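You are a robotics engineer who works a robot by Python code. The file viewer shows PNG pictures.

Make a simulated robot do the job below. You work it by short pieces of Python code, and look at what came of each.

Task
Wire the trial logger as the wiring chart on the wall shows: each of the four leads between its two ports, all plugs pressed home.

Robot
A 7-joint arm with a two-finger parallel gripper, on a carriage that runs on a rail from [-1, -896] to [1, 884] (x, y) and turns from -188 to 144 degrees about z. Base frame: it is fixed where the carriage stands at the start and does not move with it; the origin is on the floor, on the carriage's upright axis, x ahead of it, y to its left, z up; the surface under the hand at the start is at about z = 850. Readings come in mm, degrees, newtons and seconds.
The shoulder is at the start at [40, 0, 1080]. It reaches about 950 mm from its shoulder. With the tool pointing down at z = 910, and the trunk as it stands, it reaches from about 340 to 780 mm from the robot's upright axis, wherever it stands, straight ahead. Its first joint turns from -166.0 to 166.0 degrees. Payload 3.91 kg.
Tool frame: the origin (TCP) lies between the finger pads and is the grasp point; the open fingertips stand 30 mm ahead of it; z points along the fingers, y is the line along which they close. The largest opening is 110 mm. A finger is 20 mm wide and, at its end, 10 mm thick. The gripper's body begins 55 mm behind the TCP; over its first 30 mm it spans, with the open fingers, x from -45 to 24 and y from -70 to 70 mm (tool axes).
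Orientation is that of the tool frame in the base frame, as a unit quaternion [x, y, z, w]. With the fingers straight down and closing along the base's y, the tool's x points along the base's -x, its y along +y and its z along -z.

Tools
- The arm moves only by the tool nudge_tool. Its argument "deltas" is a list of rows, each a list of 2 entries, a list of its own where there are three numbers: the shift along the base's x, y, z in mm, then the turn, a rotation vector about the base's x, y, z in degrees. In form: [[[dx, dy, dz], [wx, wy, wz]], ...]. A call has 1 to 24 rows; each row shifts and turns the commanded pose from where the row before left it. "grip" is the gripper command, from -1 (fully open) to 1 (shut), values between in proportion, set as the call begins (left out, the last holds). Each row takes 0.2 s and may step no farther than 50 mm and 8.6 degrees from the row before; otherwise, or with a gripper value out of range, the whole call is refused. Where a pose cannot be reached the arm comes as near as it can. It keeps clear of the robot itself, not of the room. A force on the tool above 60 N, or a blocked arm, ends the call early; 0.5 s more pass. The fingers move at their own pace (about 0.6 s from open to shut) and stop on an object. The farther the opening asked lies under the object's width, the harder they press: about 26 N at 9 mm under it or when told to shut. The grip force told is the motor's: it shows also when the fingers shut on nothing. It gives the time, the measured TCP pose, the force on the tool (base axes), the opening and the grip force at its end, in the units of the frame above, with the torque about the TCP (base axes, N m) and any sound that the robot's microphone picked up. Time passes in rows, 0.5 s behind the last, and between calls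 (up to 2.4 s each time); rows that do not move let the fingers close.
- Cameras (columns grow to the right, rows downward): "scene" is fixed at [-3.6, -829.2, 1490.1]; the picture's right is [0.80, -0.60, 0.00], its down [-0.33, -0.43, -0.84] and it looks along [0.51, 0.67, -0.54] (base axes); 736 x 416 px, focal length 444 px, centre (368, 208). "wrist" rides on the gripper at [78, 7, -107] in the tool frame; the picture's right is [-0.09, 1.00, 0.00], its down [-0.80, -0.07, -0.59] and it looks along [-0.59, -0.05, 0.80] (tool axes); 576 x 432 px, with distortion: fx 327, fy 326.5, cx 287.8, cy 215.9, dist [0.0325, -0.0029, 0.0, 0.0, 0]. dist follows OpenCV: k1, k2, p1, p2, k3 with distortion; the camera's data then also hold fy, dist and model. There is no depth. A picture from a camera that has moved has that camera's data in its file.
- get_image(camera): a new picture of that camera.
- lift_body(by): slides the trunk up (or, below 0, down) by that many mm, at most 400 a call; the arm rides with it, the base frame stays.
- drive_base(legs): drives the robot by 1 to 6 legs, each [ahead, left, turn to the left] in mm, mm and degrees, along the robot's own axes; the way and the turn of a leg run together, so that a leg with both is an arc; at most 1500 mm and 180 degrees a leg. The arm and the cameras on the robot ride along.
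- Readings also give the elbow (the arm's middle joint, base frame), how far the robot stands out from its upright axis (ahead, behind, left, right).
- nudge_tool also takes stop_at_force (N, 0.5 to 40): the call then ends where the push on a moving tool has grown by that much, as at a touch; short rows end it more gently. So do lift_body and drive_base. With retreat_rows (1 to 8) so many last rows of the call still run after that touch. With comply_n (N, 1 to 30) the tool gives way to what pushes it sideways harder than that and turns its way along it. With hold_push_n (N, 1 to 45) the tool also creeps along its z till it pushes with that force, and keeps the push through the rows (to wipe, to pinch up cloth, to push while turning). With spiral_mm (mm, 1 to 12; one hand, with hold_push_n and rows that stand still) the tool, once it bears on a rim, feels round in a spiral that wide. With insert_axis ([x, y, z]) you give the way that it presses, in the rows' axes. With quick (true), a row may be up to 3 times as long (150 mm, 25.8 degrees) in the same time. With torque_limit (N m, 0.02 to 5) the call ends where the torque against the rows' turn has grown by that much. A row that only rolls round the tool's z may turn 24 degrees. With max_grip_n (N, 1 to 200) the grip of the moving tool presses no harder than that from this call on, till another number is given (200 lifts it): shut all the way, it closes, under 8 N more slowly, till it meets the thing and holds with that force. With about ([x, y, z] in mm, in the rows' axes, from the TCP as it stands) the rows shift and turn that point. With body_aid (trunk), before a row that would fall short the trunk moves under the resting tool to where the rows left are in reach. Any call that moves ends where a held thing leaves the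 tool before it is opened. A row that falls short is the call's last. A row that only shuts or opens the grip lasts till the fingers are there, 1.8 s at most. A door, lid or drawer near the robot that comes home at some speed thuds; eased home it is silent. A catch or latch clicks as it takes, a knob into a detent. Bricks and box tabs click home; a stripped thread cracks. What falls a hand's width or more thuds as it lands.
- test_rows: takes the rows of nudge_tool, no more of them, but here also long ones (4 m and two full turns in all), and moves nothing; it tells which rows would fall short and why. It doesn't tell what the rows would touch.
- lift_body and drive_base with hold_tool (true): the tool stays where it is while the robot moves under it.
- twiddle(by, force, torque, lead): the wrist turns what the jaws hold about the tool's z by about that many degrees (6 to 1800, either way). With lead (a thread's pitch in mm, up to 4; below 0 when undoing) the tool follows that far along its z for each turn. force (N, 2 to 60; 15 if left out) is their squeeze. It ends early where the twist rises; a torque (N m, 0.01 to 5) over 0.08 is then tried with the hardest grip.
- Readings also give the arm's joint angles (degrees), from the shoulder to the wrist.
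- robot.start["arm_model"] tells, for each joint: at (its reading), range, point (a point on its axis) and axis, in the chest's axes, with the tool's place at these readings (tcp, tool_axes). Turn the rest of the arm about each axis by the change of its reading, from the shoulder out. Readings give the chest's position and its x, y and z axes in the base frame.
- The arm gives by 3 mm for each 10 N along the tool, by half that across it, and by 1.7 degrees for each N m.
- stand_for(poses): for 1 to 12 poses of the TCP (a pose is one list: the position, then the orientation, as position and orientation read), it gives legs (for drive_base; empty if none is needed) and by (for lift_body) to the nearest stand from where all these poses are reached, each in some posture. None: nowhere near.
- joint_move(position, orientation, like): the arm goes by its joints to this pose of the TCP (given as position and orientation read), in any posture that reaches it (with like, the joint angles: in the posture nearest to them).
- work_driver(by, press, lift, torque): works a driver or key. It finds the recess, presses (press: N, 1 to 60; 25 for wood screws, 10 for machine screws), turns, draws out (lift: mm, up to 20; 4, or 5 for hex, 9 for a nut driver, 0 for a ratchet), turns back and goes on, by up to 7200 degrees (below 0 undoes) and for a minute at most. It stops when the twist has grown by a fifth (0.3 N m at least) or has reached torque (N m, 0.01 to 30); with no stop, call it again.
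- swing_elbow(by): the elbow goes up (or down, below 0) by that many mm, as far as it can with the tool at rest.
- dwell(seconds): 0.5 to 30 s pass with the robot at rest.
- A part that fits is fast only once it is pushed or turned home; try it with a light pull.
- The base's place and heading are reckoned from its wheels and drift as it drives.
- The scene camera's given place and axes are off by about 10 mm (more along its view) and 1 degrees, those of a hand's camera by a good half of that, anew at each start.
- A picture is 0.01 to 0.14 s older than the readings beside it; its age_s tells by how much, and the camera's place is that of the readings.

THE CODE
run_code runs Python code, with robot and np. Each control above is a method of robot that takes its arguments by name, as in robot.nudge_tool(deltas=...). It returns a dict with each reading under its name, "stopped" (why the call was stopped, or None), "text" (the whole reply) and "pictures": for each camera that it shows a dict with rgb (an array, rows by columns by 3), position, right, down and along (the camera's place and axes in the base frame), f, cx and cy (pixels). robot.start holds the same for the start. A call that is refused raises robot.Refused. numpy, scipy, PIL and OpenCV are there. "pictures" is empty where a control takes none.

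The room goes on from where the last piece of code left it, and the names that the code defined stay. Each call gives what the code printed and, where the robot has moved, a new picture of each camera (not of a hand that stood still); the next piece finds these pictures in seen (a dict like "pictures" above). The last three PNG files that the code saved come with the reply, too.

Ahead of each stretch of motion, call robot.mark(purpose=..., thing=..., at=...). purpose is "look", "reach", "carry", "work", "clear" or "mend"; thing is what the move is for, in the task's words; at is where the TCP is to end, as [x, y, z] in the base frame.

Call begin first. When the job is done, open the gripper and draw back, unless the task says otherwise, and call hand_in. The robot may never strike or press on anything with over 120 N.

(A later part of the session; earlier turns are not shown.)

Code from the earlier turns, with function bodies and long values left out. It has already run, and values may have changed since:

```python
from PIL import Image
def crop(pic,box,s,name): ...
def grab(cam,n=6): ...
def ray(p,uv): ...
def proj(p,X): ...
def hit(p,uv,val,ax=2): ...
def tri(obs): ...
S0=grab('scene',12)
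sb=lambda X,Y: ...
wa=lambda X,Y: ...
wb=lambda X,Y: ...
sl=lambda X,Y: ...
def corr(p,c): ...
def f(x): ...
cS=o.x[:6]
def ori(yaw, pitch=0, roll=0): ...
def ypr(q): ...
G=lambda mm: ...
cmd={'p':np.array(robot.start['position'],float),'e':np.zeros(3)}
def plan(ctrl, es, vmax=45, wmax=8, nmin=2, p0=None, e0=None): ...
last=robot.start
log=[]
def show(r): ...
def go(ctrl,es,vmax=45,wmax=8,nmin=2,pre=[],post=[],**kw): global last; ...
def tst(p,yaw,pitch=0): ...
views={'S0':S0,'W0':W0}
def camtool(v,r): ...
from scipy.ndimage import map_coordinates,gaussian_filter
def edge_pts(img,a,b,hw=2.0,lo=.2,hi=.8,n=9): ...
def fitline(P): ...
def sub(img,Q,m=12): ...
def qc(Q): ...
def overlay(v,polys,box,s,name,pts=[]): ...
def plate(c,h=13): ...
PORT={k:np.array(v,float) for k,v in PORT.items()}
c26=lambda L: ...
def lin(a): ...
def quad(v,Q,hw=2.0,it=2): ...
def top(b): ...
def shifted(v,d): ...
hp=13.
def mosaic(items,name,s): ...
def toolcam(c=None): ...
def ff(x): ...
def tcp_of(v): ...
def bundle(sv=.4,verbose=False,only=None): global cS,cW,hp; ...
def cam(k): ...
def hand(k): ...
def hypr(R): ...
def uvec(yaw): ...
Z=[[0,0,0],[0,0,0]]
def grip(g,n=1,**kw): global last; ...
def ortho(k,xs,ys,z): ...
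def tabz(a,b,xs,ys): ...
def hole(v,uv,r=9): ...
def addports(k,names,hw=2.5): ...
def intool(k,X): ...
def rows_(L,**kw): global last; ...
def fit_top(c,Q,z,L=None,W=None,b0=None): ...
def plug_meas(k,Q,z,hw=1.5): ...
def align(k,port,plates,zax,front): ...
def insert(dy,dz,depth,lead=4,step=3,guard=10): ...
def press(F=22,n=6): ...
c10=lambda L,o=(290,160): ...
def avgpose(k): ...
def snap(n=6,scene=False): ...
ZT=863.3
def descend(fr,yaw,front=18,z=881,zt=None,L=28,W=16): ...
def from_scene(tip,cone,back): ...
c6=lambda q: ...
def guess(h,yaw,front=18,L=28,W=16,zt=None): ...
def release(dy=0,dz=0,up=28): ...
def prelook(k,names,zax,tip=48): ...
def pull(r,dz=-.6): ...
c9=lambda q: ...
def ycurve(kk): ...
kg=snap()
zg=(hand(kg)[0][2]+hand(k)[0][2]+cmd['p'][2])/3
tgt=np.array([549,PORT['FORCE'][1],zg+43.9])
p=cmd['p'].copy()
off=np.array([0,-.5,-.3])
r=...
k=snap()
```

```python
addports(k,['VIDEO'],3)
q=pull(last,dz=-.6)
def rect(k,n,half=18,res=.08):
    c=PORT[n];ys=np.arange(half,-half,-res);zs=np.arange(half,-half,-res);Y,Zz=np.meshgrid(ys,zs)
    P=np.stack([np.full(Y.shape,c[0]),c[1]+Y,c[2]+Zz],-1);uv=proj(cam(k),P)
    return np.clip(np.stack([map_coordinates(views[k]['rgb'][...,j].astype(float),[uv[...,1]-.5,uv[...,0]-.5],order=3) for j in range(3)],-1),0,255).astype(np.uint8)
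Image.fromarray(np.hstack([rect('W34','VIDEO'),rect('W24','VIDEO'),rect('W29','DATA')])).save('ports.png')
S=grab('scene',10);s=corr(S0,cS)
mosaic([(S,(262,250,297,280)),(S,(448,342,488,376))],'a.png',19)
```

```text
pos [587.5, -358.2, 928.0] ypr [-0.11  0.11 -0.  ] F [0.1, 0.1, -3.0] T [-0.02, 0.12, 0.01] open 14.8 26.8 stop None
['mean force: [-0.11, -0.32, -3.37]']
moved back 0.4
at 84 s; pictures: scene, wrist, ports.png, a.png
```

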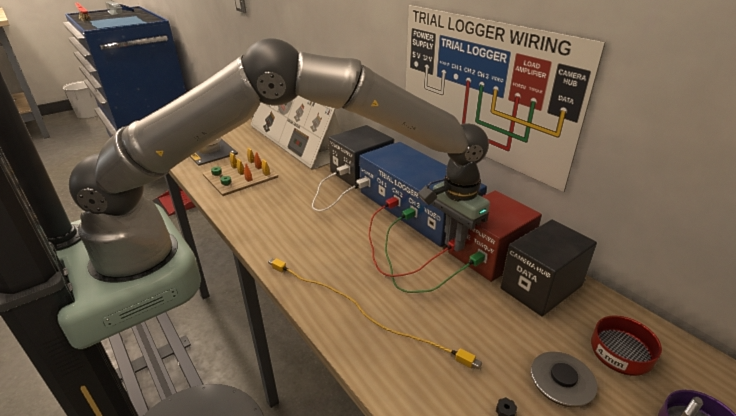

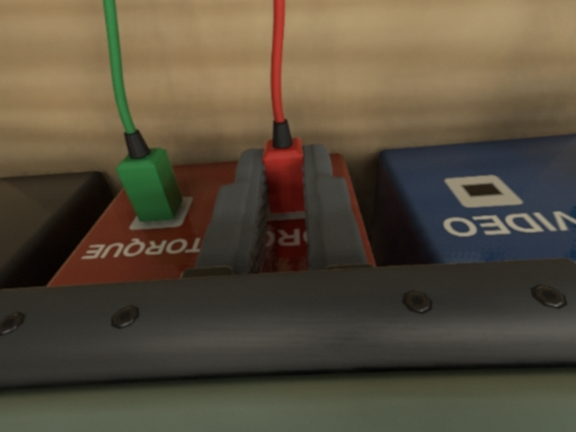

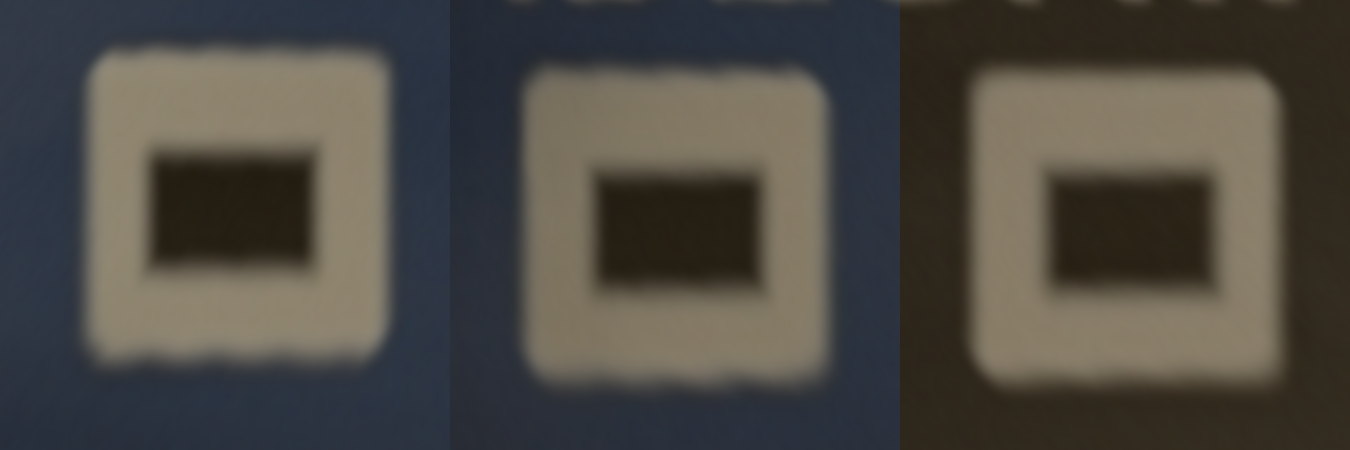

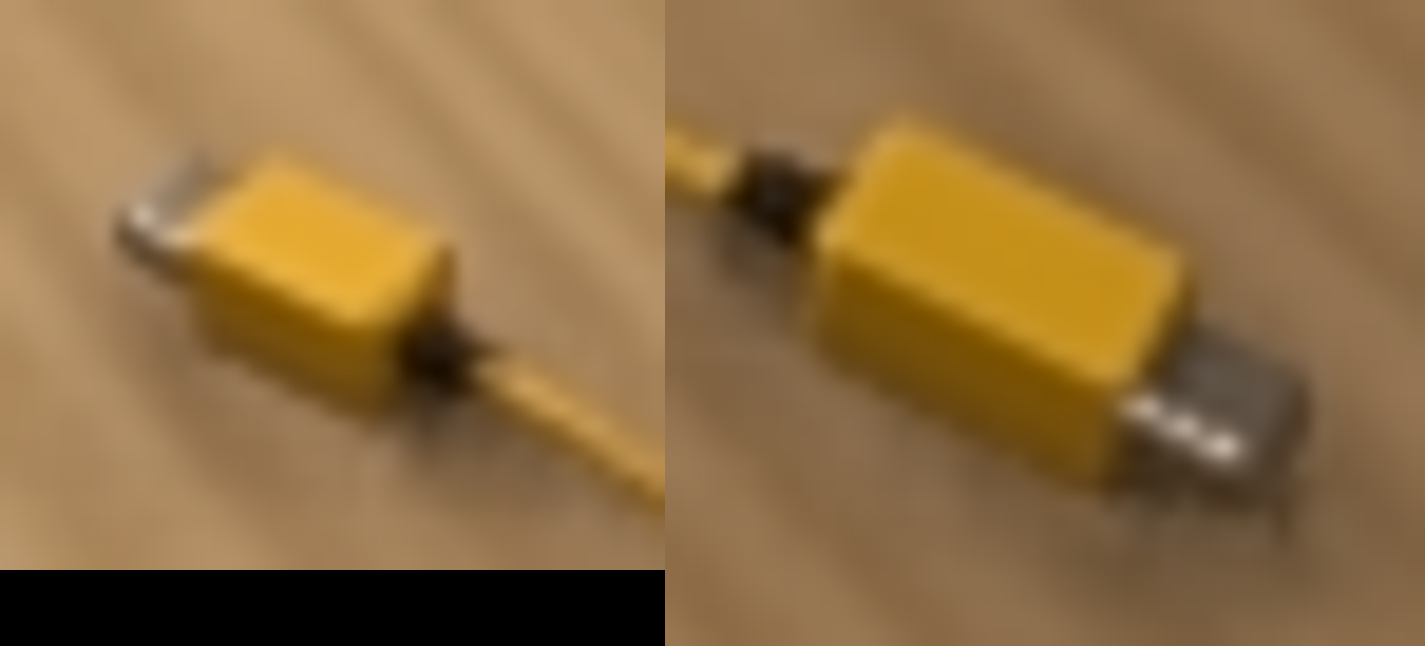

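```python
q=rows_([[-2,0,-.3],[0,0,0],[0,0,0]])
bundle(sv=.5,only=['VIDEO','DATA'])
s=corr(S0,cS)
ca=lambda q:np.array(q)/19+(262,250);cb=lambda q:(np.array(q)-(665,0))/19+(448,342)
byL,_=fit_top(s,ca([(360,330),(450,245),(275,150),(185,238)]),ZT);print(byL)
byR,_=fit_top(s,cb([(905,112),(812,235),(1118,388),(1197,262)]),ZT);print(byR)
print('L',hit(s,ca((160,195)),855.7),hit(s,ca((478,368)),855.7))
print('R',hit(s,cb((1280,440)),855.7),hit(s,cb((738,178)),855.7))
P=[list(map(float,p))+ori(y).as_quat().tolist() for p,y in[((byL[0],byL[1],881),byL[3]),((byL[0],byL[1],960),byL[3]),((590,-271,925),0),((byR[0],byR[1],881),byR[3]),((592,-521,925),0),((590,-521,990),0)]]
print(robot.stand_for(poses=P)['text'])
```

```text
pos [586.2, -358.5, 927.1] ypr [-0.11 -0.34 -0.11] F [3.9, -0.8, -3.1] T [-0.03, -0.05, -0.03] open 14.8 26.3 stop None
['mean force: [4.51, -0.87, -2.53]']
cost 55.9 n 399 cW [ 0.68  2.55 10.45 -0.27  0.01 -0.29] hp 12.02
VIDEO [ 604.11 -271.03  900.86]
DATA [ 603.81 -521.58  900.87]
W34 [-0.53  0.08 -0.31 -0.    0.01  0.01]
W5 [ 0.25 -0.31 -0.59  0.    0.   -0.01]
W9 [-0.26  0.29  0.39  0.   -0.    0.01]
[ 282.07 -137.37  863.3   106.48   27.89   16.76]
[ 418.13 -547.47  863.3   -72.44   28.73   16.72]
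L [ 275.09 -110.48  855.7 ] [ 289.39 -159.69  855.7 ]
R [ 426.86 -572.56  855.7 ] [ 409.88 -523.72  855.7 ]
legs: [[-0.3, -301.0, 0.0]]
by: 0.0
at 85 s; pictures: scene, wrist
```

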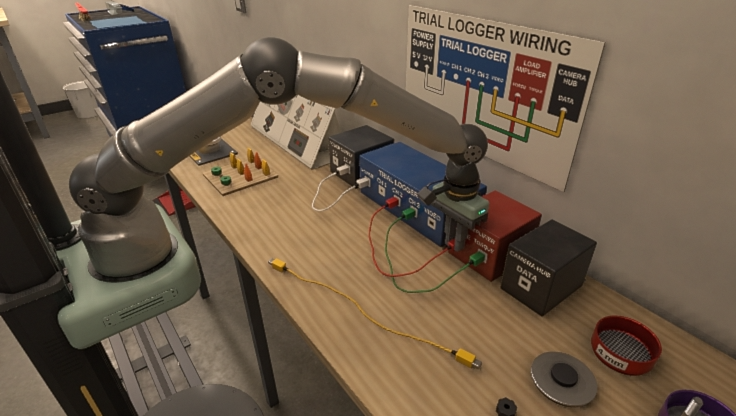

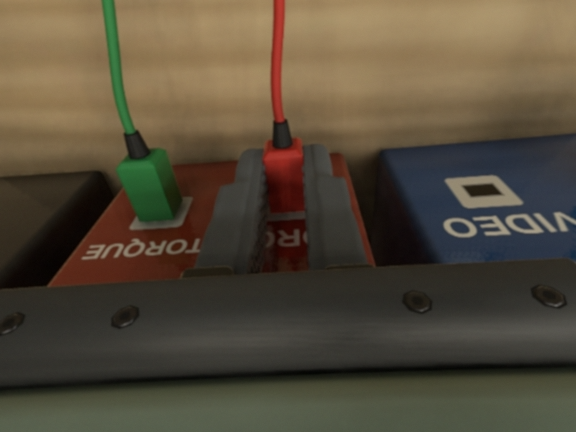

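```python
release()
h=byL[:3]-4*uvec(106.3)
robot.mark(purpose='reach',thing='yellow lead, left plug',at=[round(h[0]),round(h[1]),881])
p=cmd['p'].copy()
go([p+[-5,0,75],(530,-335,1005),(490,-300,1005)],[0,25])
ka=snap()
last=robot.drive_base(legs=[[0,-360,0]],hold_tool=True);log.append(last);print(last['text'])
kb=snap()
for kk in(ka,kb):
    overlay(views[kk],[proj(cam(kk),plate(PORT[n],hp)) for n in('VIDEO','FORCE','TORQUE','CH3')],(0,100,576,300),2.5,kk+'.png')
```

```text
pos [586.3, -358.5, 927.1] ypr [-0.11 -0.34 -0.11] F [-0.2, -0.3, -0.3] T [0.0, 0.01, -0.01] open 40.1 0.1 stop None
['mean force: [-0.23, -0.24, -0.25]']
6 rows; cmd [ 490. -300. 1005.] [25.  0.  0.]
pos [489.6, -299.7, 1004.5] ypr [24.71 -0.14  0.09] F [0.0, -0.9, 0.1] T [0.04, 0.0, -0.01] open 40.1 0.0 stop None
W35 hand [ 489.19 -299.78 1004.79] [25.01 -0.14  0.13] cmd-hand [ 0.81 -0.22  0.21]
clock: 95.8
position: [488.9, -304.1, 1007.4]
orientation: [-0.215, 0.977, 0.002, 0.0]
wrist_force: [0.2, -0.2, 0.1]
ft_torque: [0.01, 0.0, -0.02]
opening: 40.1
gripper_force: 0.1
joint angles: [12.8, 21.1, 24.1, 112.9, -11.1, 48.3, -7.5]
elbow: [206.8, -385.9, 1421.9]
trunk travel left (down, up): [-526.0, 64.0]
robot x, y, heading: [-1.8, -361.4, -0.1]
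stands out: [545.0, 209.0, 1459.0, 742.0]
chest position: [-1.1, -364.5, 1081.6]
chest axes: [[1.0, 0.0031, 0.0], [-0.0031, 1.0, 0.0001], [0.0, -0.0001, 1.0]]
W36 hand [ 489.   -303.69 1006.16] [24.96 -0.1   0.18] cmd-hand [ 1.    3.69 -1.16]
at 96 s; pictures: scene, wrist, W35.png, W36.png
```

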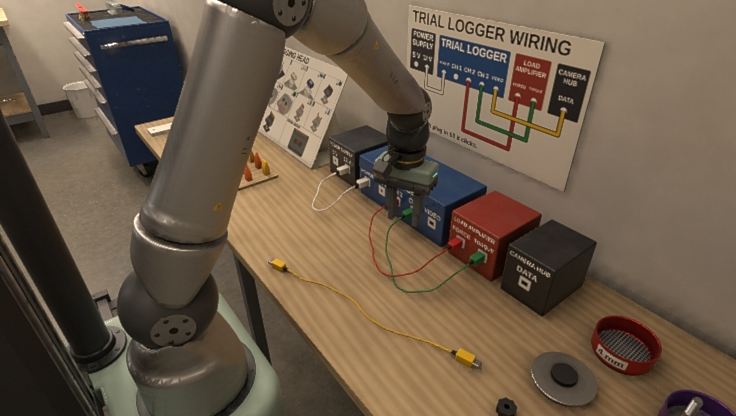

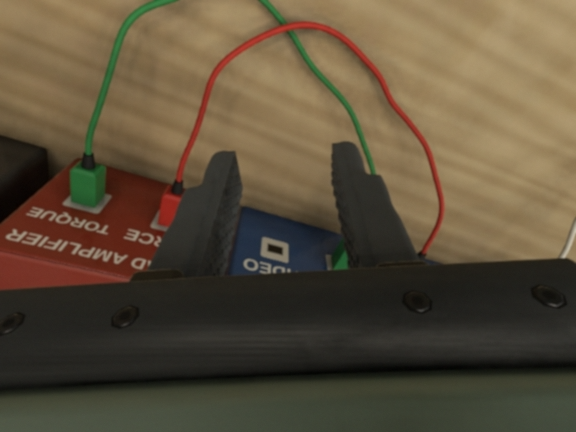

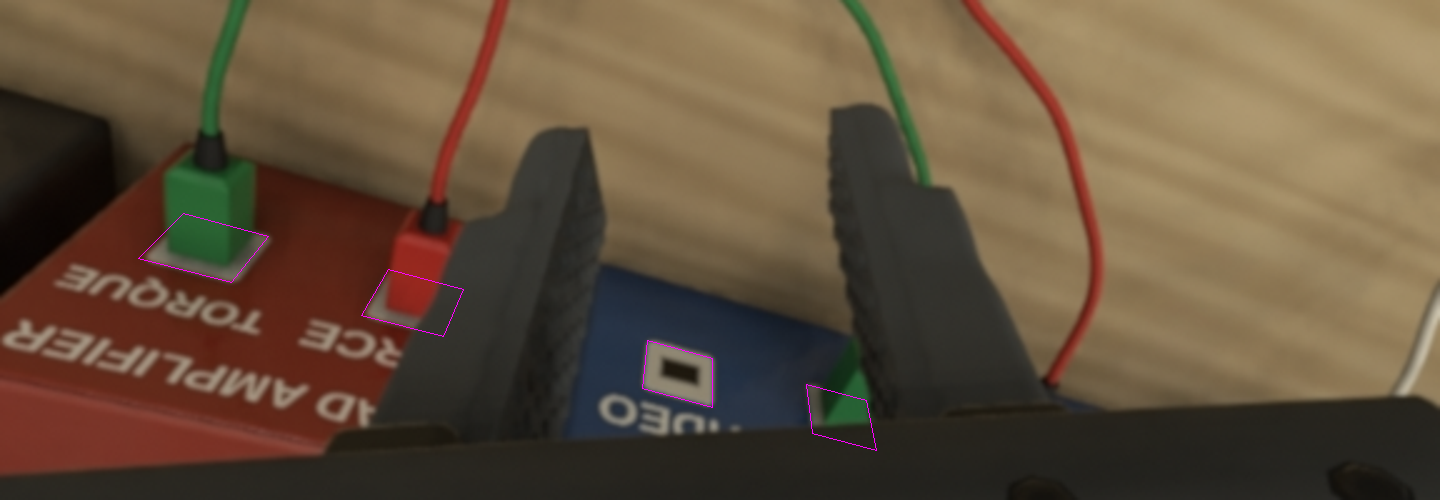

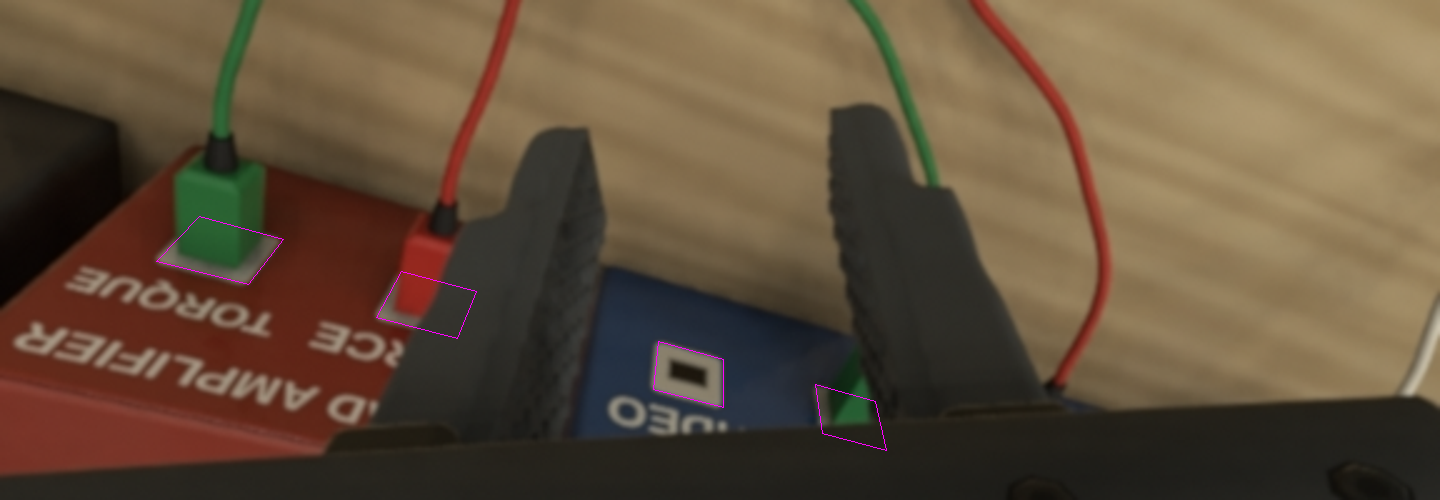

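```python
Qv=quad(views[kb],proj(cam(kb),plate(PORT['VIDEO'],hp)),3);print('VIDEO now',hit(cam(kb),qc(Qv),PORT['VIDEO'][2]))
cmd['p']=np.array([489.2,-303.5,1006.3]);yaw=106.3
ctrl=[(380,-200,1005),(h[0],h[1],985),(h[0],h[1],925)]
rows,_,_=plan(ctrl,[70,yaw,yaw]);t_=robot.test_rows(deltas=rows+[[[0,0,-45],[0,0,0]]])['text'];print(t_)
if 'every row' in t_:
    go(ctrl,[70,yaw,yaw])
    k=snap(8)
    overlay(views[k],[guess(h,yaw)],(180,40,380,220),6,'g.png')
```

```text
VIDEO now [ 604.45 -271.79  900.86]
every row is in reach
12 rows; cmd [ 283.19 -141.21  925.  ] [106.3   0.    0. ]
pos [283.3, -140.0, 928.3] ypr [106.1    0.07   0.09] F [0.2, -0.2, 0.2] T [-0.01, -0.01, 0.0] open 40.1 0.1 stop None
W37 hand [ 283.57 -139.49  927.24] [106.29   0.14   0.15] cmd-hand [-0.37 -1.72 -2.24]
at 99 s; pictures: scene, wrist, g.png
```

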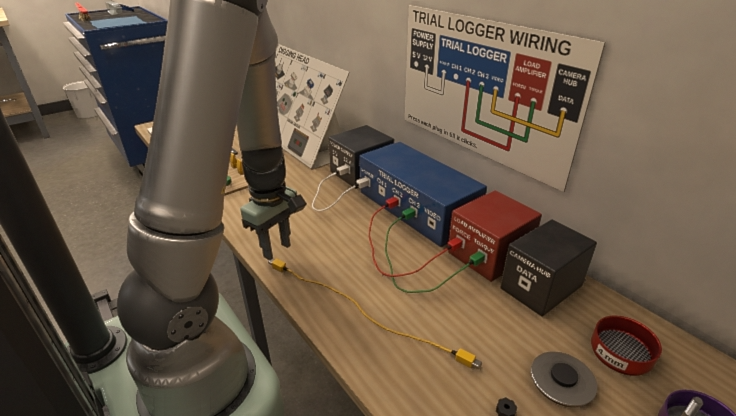

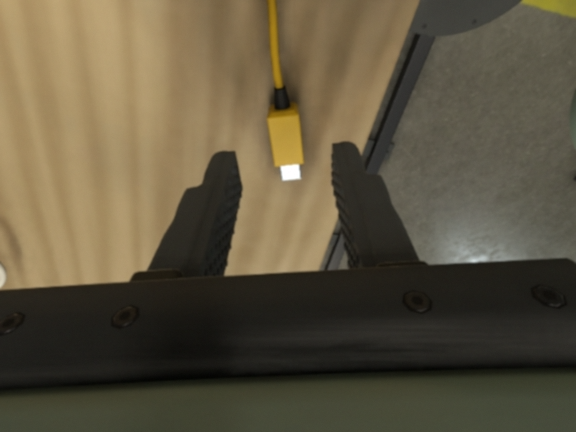

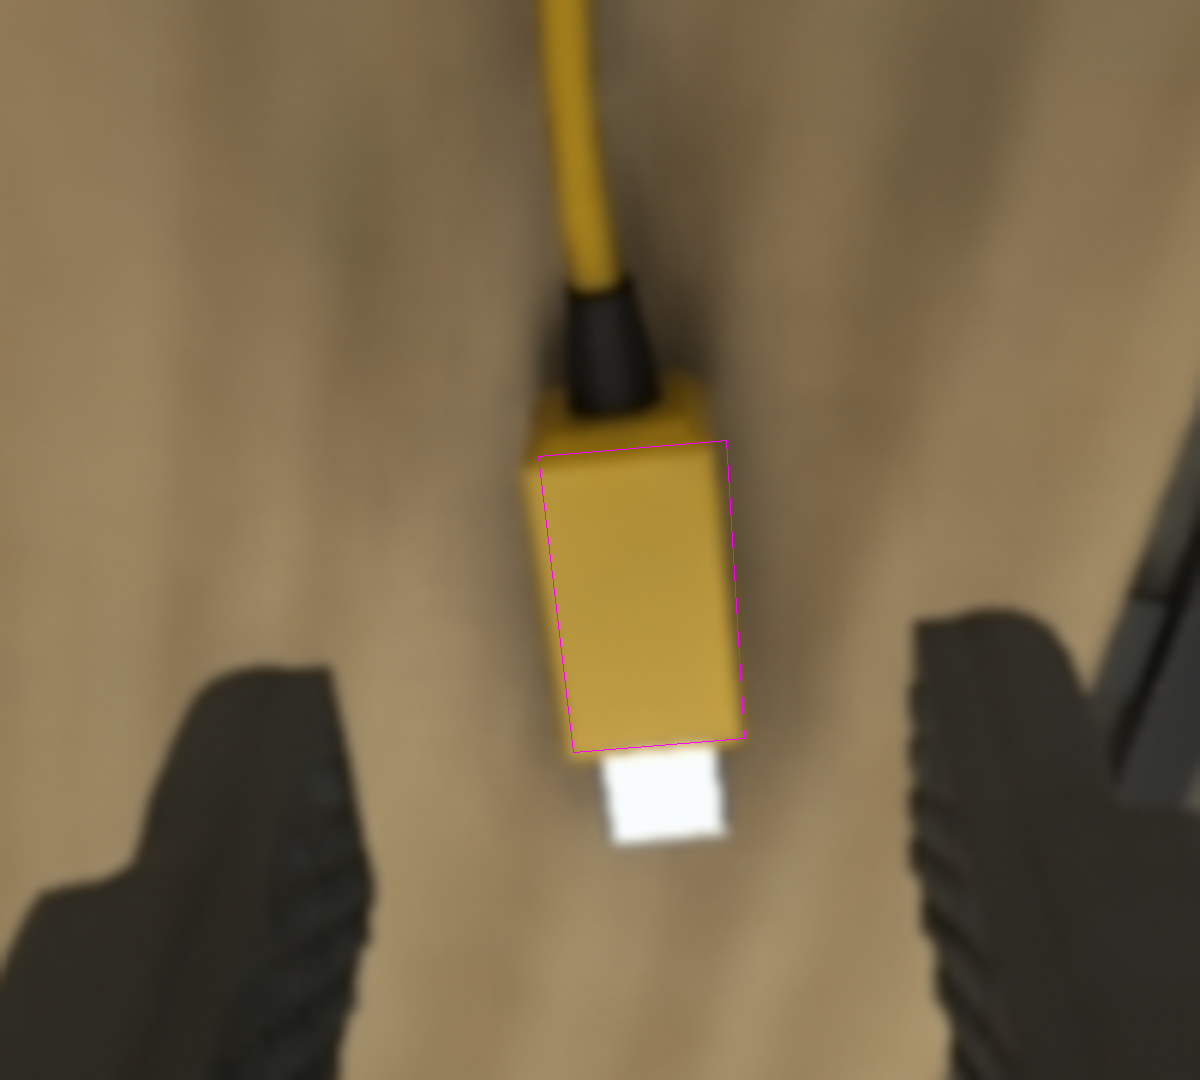

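```python
fr,yaw,Q=plug_meas(k,np.array([(712,450),(523,465),(567,762),(745,744)])/6+(180,40),ZT)
T=hit(cam(k),(180+670/6,40+841/6),859.7);C=hit(cam(k),(180+599/6,40+283/6),855.7);yaw2=np.degrees(np.arctan2(*(T-C)[[1,0]]));print(T,C,yaw2,'tongue',(T-fr)@uvec(yaw2))
k,fr,yaw=descend(fr,yaw2,z=881.2)
```

```text
front [ 278.35 -123.2   863.3 ] yaw 108.0 yaw by front edge 107.3 L 27.8 W 15.8 15.8
[ 274.59 -112.05  859.7 ] [ 290.97 -161.39  855.7 ] 108.36291827964426 tongue 11.770244411064903
target [ 284.02 -140.29  881.2 ] [-0.19 -0.86 -1.12]
4 rows; cmd [ 283.84 -141.14  880.08] [108.36   0.     0.  ]
pos [283.0, -141.0, 881.1] ypr [107.98   0.11   0.35] F [0.0, 1.1, 0.1] T [0.0, 0.0, 0.01] open 40.1 0.2 stop None
W38 hand [ 282.9  -141.    880.08] [108.1    0.14   0.35] cmd-hand [ 0.94 -0.15 -0.  ]
front [ 277.5  -125.01  863.3 ] yaw 108.3 yaw by front edge 107.8 L 27.5 W 16.0 15.5
front in tool [-16.91   0.06  16.74]
at 100 s; pictures: scene, wrist, g.png
```

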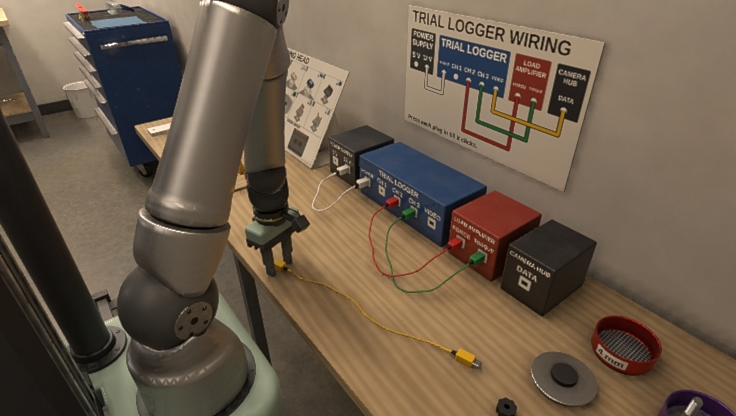

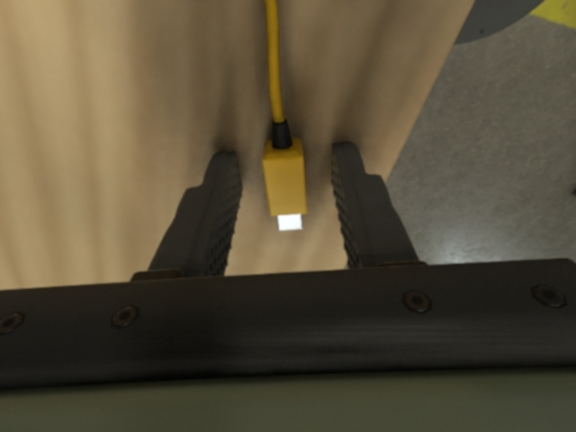

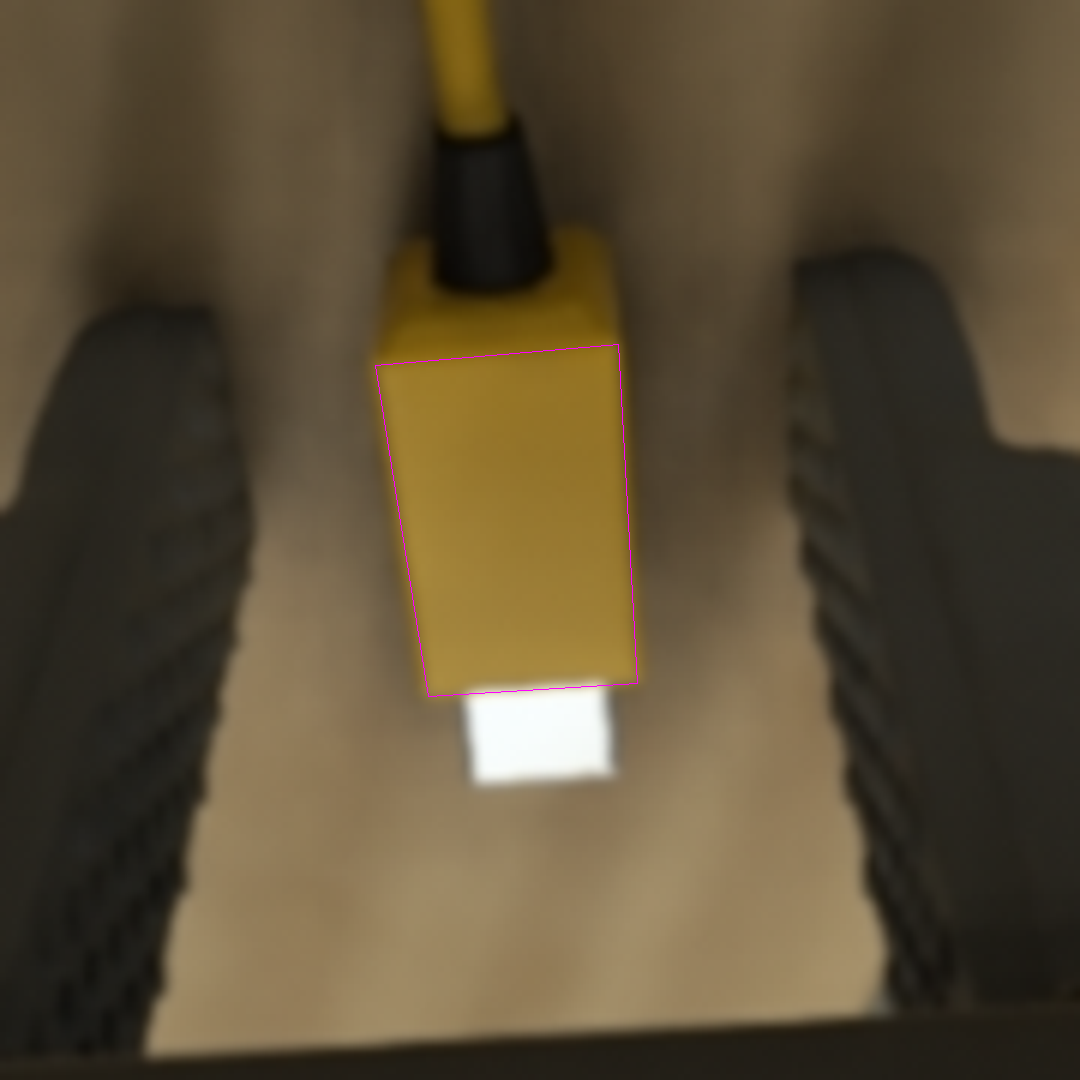

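```python
for n in PORT: PORT[n]=PORT[n]+[.2,-.6,0]
grip(1)
kg=snap()
robot.mark(purpose='carry',thing='yellow lead, left plug to VIDEO',at=[568,-272,925])
tgt=np.array([568,PORT['VIDEO'][1],924.8]);p=cmd['p'].copy();off=np.array([0,-.5,-.3])
ctrl=[p+[8,-5,80],(410,-215,985),(515,-273,960),tgt+off];es=[104,45,0,-.1]
rows,_,_=plan(ctrl,es);t_=robot.test_rows(deltas=rows)['text'];print(t_)
if 'every row' in t_:
    go(ctrl,es,post=[Z])
    k=snap(8,True)
    t=toolcam();H=intool(k,PORT['VIDEO']);print(H)
    def slot(c,w=6.75,h=4.75):return np.array(c)+np.array([[0,w,h],[0,-w,h],[0,-w,-h],[0,w,-h]])
    overlay(views[k],[proj(cam(k),plate(PORT['VIDEO'],hp)),proj(cam(k),slot(PORT['VIDEO']))],(230,100,350,270),7,'g.png',[proj(t,[x,y,20]) for x in(-28.7,H[0]) for y in(-6,6)])
```

```text
pos [282.9, -141.0, 881.1] ypr [108.55   0.04   0.25] F [1.2, -0.4, -0.4] T [-0.01, 0.0, -0.01] open 15.2 25.8 stop None
W39 hand [ 282.95 -140.02  880.43] [108.58  -0.07   0.31] cmd-hand [ 0.89 -1.12 -0.35]
every row is in reach
17 rows; cmd [ 568.   -272.13  924.5 ] [-0.1  0.   0. ]
pos [567.2, -272.8, 923.3] ypr [-0.23 -0.34  0.  ] F [0.6, 0.8, -0.3] T [-0.02, -0.01, 0.02] open 15.3 26.3 stop None
W40 hand [ 567.66 -272.22  923.01] [-0.21 -0.25  0.08] cmd-hand [0.34 0.08 1.49]
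[-36.55   0.69  22.31]
at 104 s; pictures: scene, wrist, g.png
```

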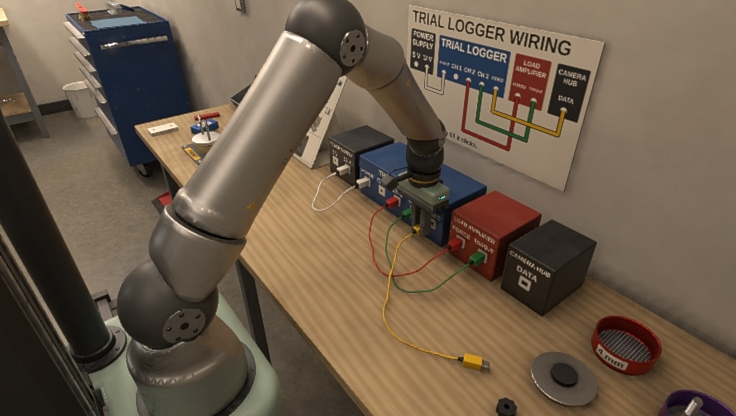

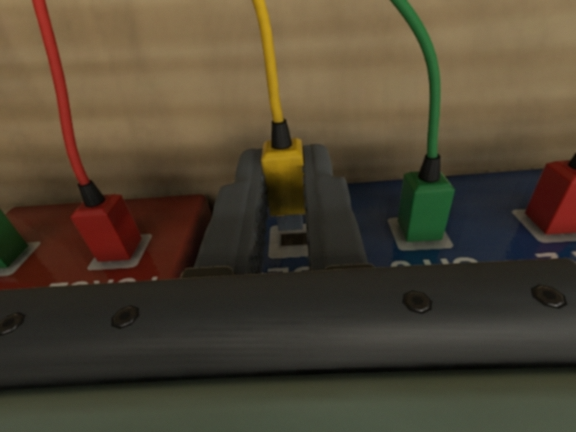

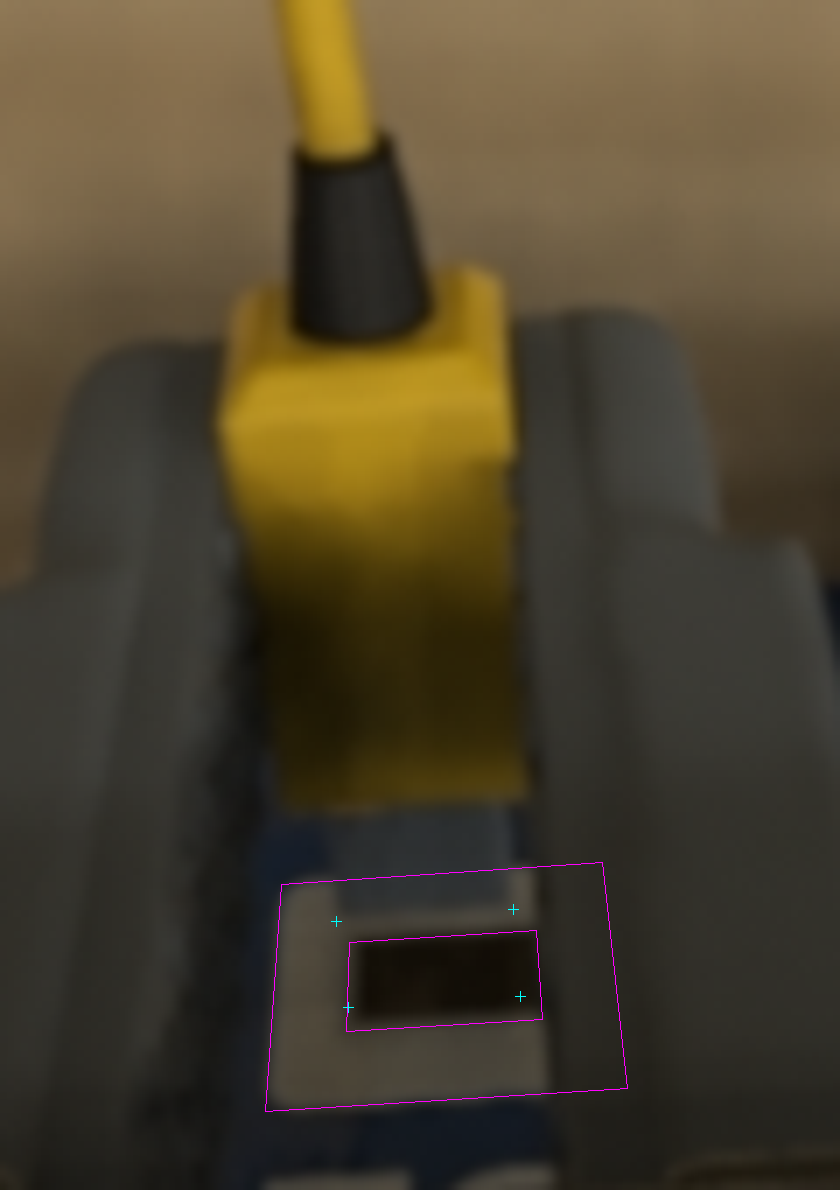

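```python
robot.mark(purpose='work',thing='yellow lead, left plug into VIDEO',at=[587,-272,925])
r=rows_([[2,1.1,1.2]]+[[2.3,0,0]]*6,stop_at_force=12)
if r['position'][0]>578.5 and abs(r['wrist_force'][1])<6 and abs(r['wrist_force'][2])<6:
    r=press(n=7)
k=snap()
crop(views[k],(200,100,380,280),6,'g.png')
```

```text
pos [582.1, -270.7, 925.3] ypr [-0.23  0.11 -0.  ] F [-3.8, -1.0, -1.8] T [-0.01, 0.11, 0.0] open 15.2 25.6 stop None
pos [588.7, -270.6, 924.8] ypr [-0.23  1.03  0.34] F [-19.6, -2.3, 0.8] T [0.0, 0.35, -0.02] open 15.2 26.0 stop None
['mean force: [-12.76, -0.6, -0.46]', 'heard: snap']
W41 hand [ 588.73 -270.46  924.84] [-0.05  1.03  0.29] cmd-hand [-4.93 -0.57  0.86]
at 108 s; pictures: scene, wrist, g.png
```

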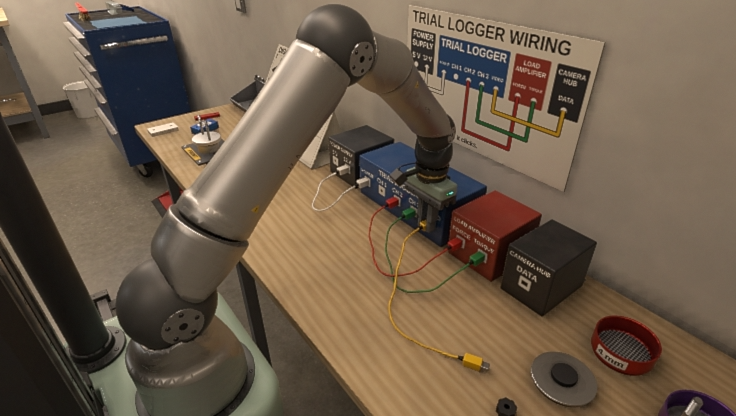

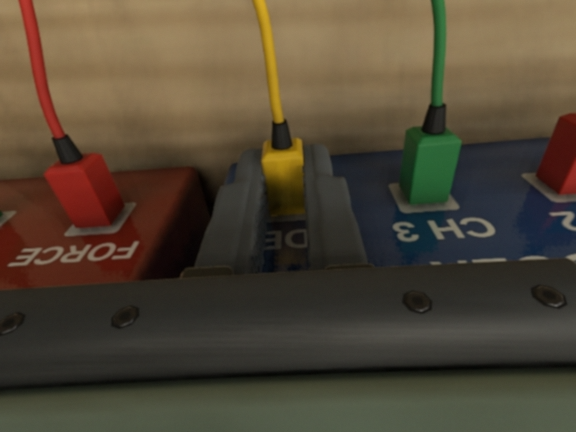

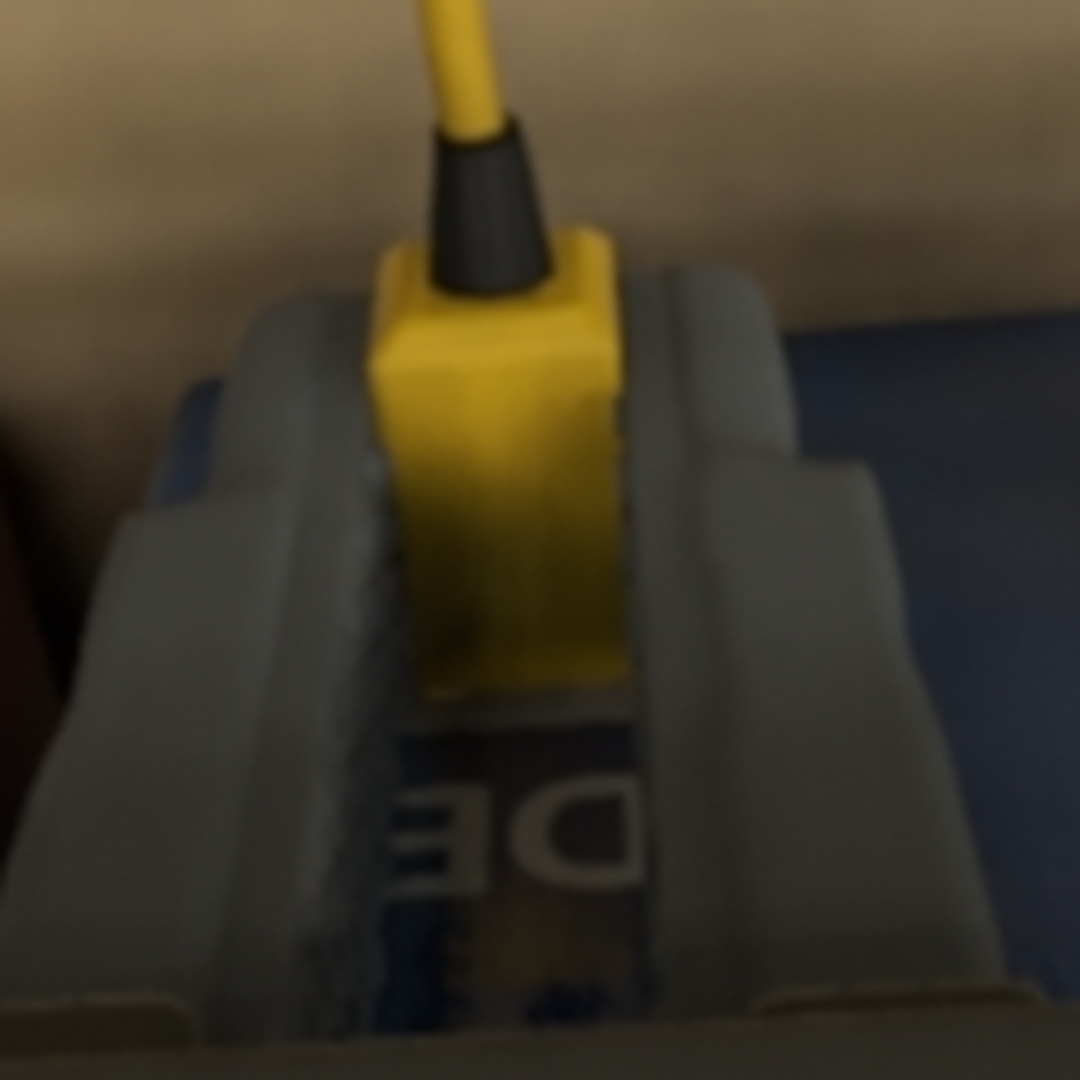

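```python
q=pull(last,dz=-.5)
S=grab('scene',10);crop(S,(452,345,502,385),22,'a.png')
```

```text
pos [589.3, -272.7, 924.8] ypr [-0.23 -0.46  0.12] F [3.6, 0.0, -1.8] T [-0.01, -0.07, 0.0] open 15.2 25.7 stop None
['mean force: [3.16, 0.61, -1.08]']
moved back -0.6
at 109 s; pictures: scene, wrist, a.png
```

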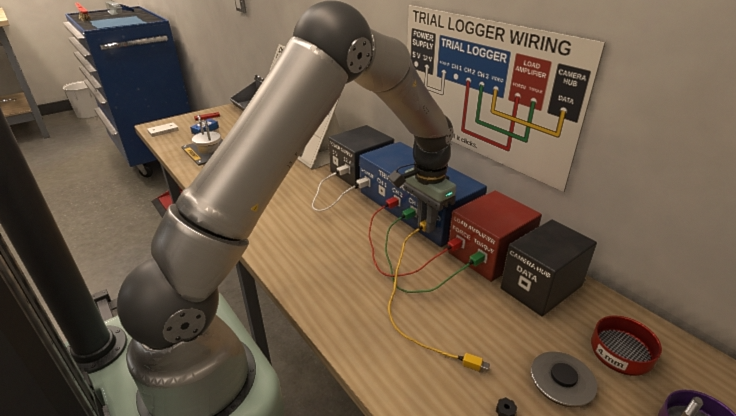

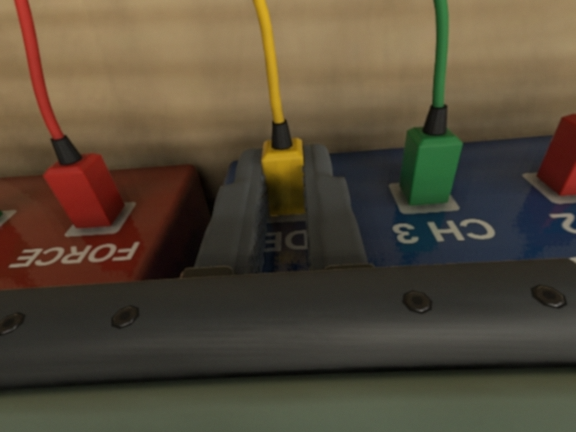

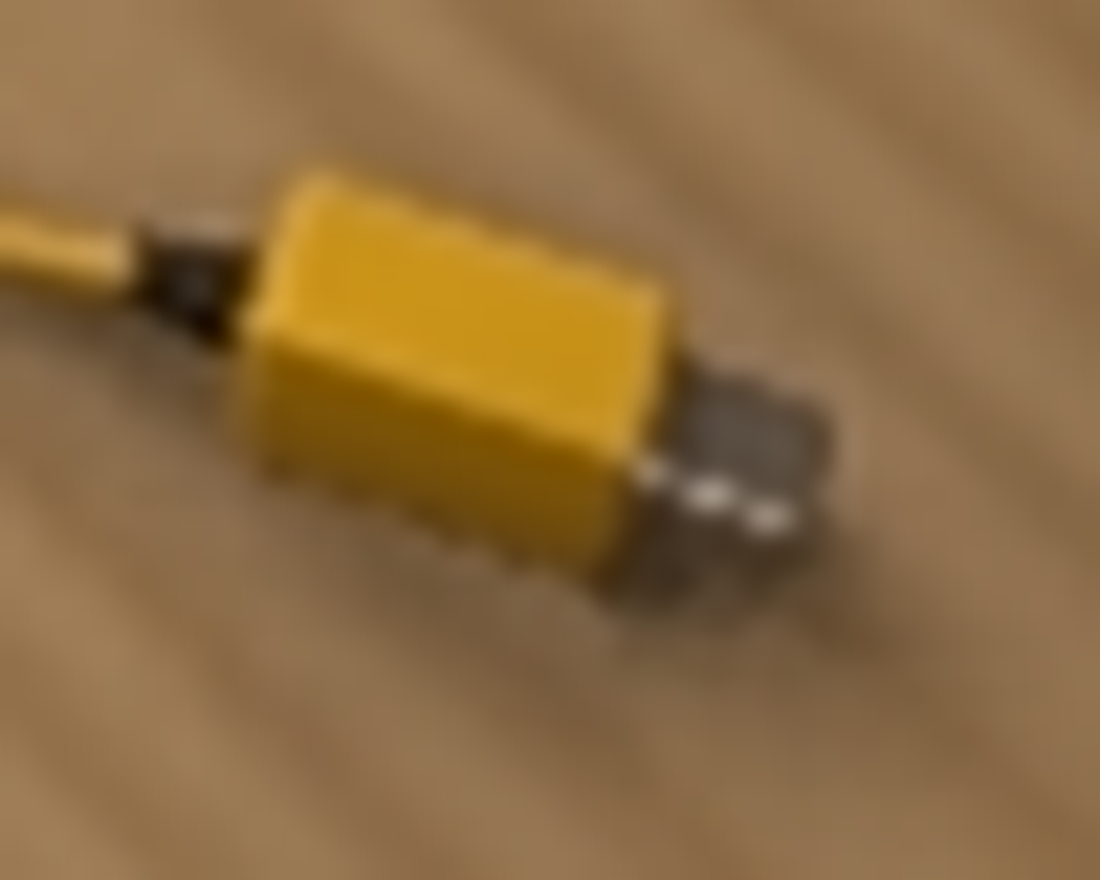

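```python
cc=lambda q:np.array(q)/22+(452,345)
b,_=fit_top(s,cc([(312,165),(245,328),(622,462),(672,290)]),ZT);print(b)
yaw=b[3];h=b[:3]-4*uvec(yaw)+[0,-.6,0]
release()
robot.mark(purpose='reach',thing='yellow lead, right plug',at=[round(h[0]),round(h[1]),881])
p=cmd['p'].copy()
go([p+[-5,0,80],(500,-400,1005),(h[0],h[1],980),(h[0],h[1],925)],[0,yaw/2,yaw,yaw])
k=snap(8)
overlay(views[k],[guess(h,yaw)],(180,40,380,220),6,'g.png')
```

```text
[ 421.19 -560.21  863.3   -62.51   28.33   16.95]
pos [586.9, -271.7, 925.5] ypr [-0.23  0.    0.34] F [-0.6, 0.2, -0.2] T [0.02, -0.01, 0.03] open 39.7 0.0 stop None
['mean force: [1.08, 0.03, -0.12]']
11 rows; cmd [ 419.34 -557.26  925.  ] [-62.51   0.     0.  ]
pos [419.5, -556.6, 924.8] ypr [-62.42   0.12   0.2 ] F [-1.0, 1.1, 0.7] T [-0.01, 0.02, -0.07] open 39.7 0.2 stop None
W42 hand [ 419.35 -556.21  924.78] [-62.33   0.01   0.15] cmd-hand [-0.01 -1.06  0.22]
at 112 s; pictures: scene, wrist, g.png
```

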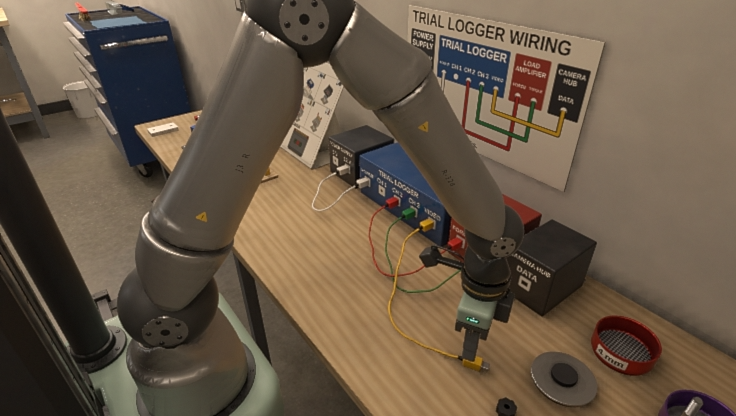

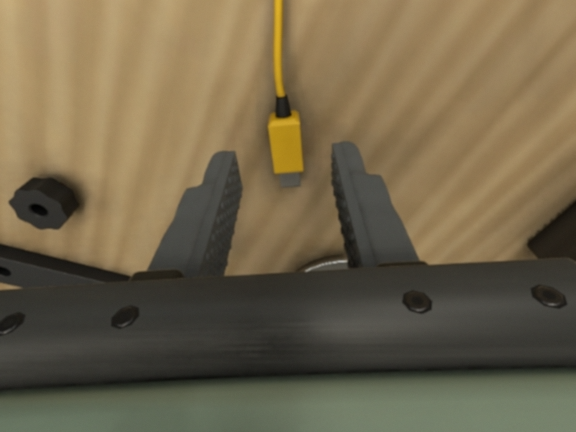

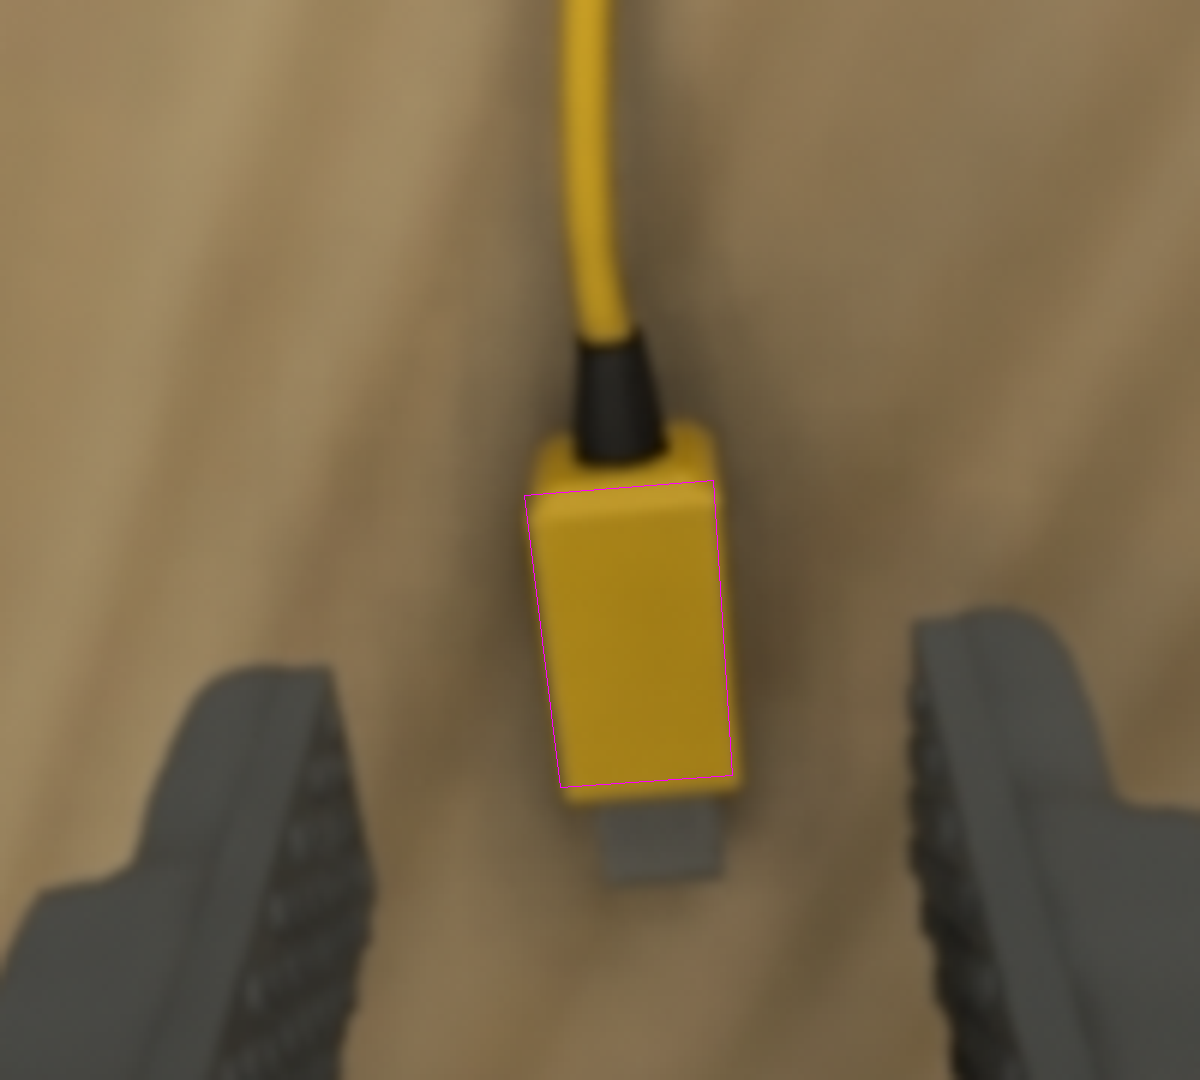

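```python
fr,yaw,Q=plug_meas(k,np.array([(718,505),(528,520),(564,804),(742,792)])/6+(180,40),ZT)
T=hit(cam(k),(180+664/6,40+883/6),859.7);C=hit(cam(k),(180+608/6,40+337/6),855.7);yaw2=np.degrees(np.arctan2(*(T-C)[[1,0]]));print(T,C,yaw2,'tongue',(T-fr)@uvec(yaw2))
k,fr,yaw=descend(fr,yaw2,z=881.)
```

```text
front [ 428.7  -574.15  863.3 ] yaw -61.8 yaw by front edge -62.2 L 27.1 W 16.0 15.9
[ 434.39 -584.81  859.7 ] [ 409.96 -539.43  855.7 ] -61.700336534143 tongue 12.085213505600079
target [ 420.16 -558.3   881.  ] [-0.01 -0.53  0.11]
4 rows; cmd [ 420.16 -558.83  881.11] [-61.7   0.    0. ]
pos [421.2, -558.0, 883.4] ypr [-61.85   0.06   0.1 ] F [0.0, -0.4, -0.3] T [-0.03, 0.0, 0.02] open 39.7 0.2 stop None
W43 hand [ 420.33 -557.88  882.28] [-61.7    0.01   0.18] cmd-hand [-0.17 -0.95 -1.17]
front [ 428.65 -575.51  863.3 ] yaw -61.4 yaw by front edge -61.9 L 30.9 W 16.1 16.2
front in tool [-19.47  -1.09  18.97]
at 114 s; pictures: scene, wrist, g.png
```

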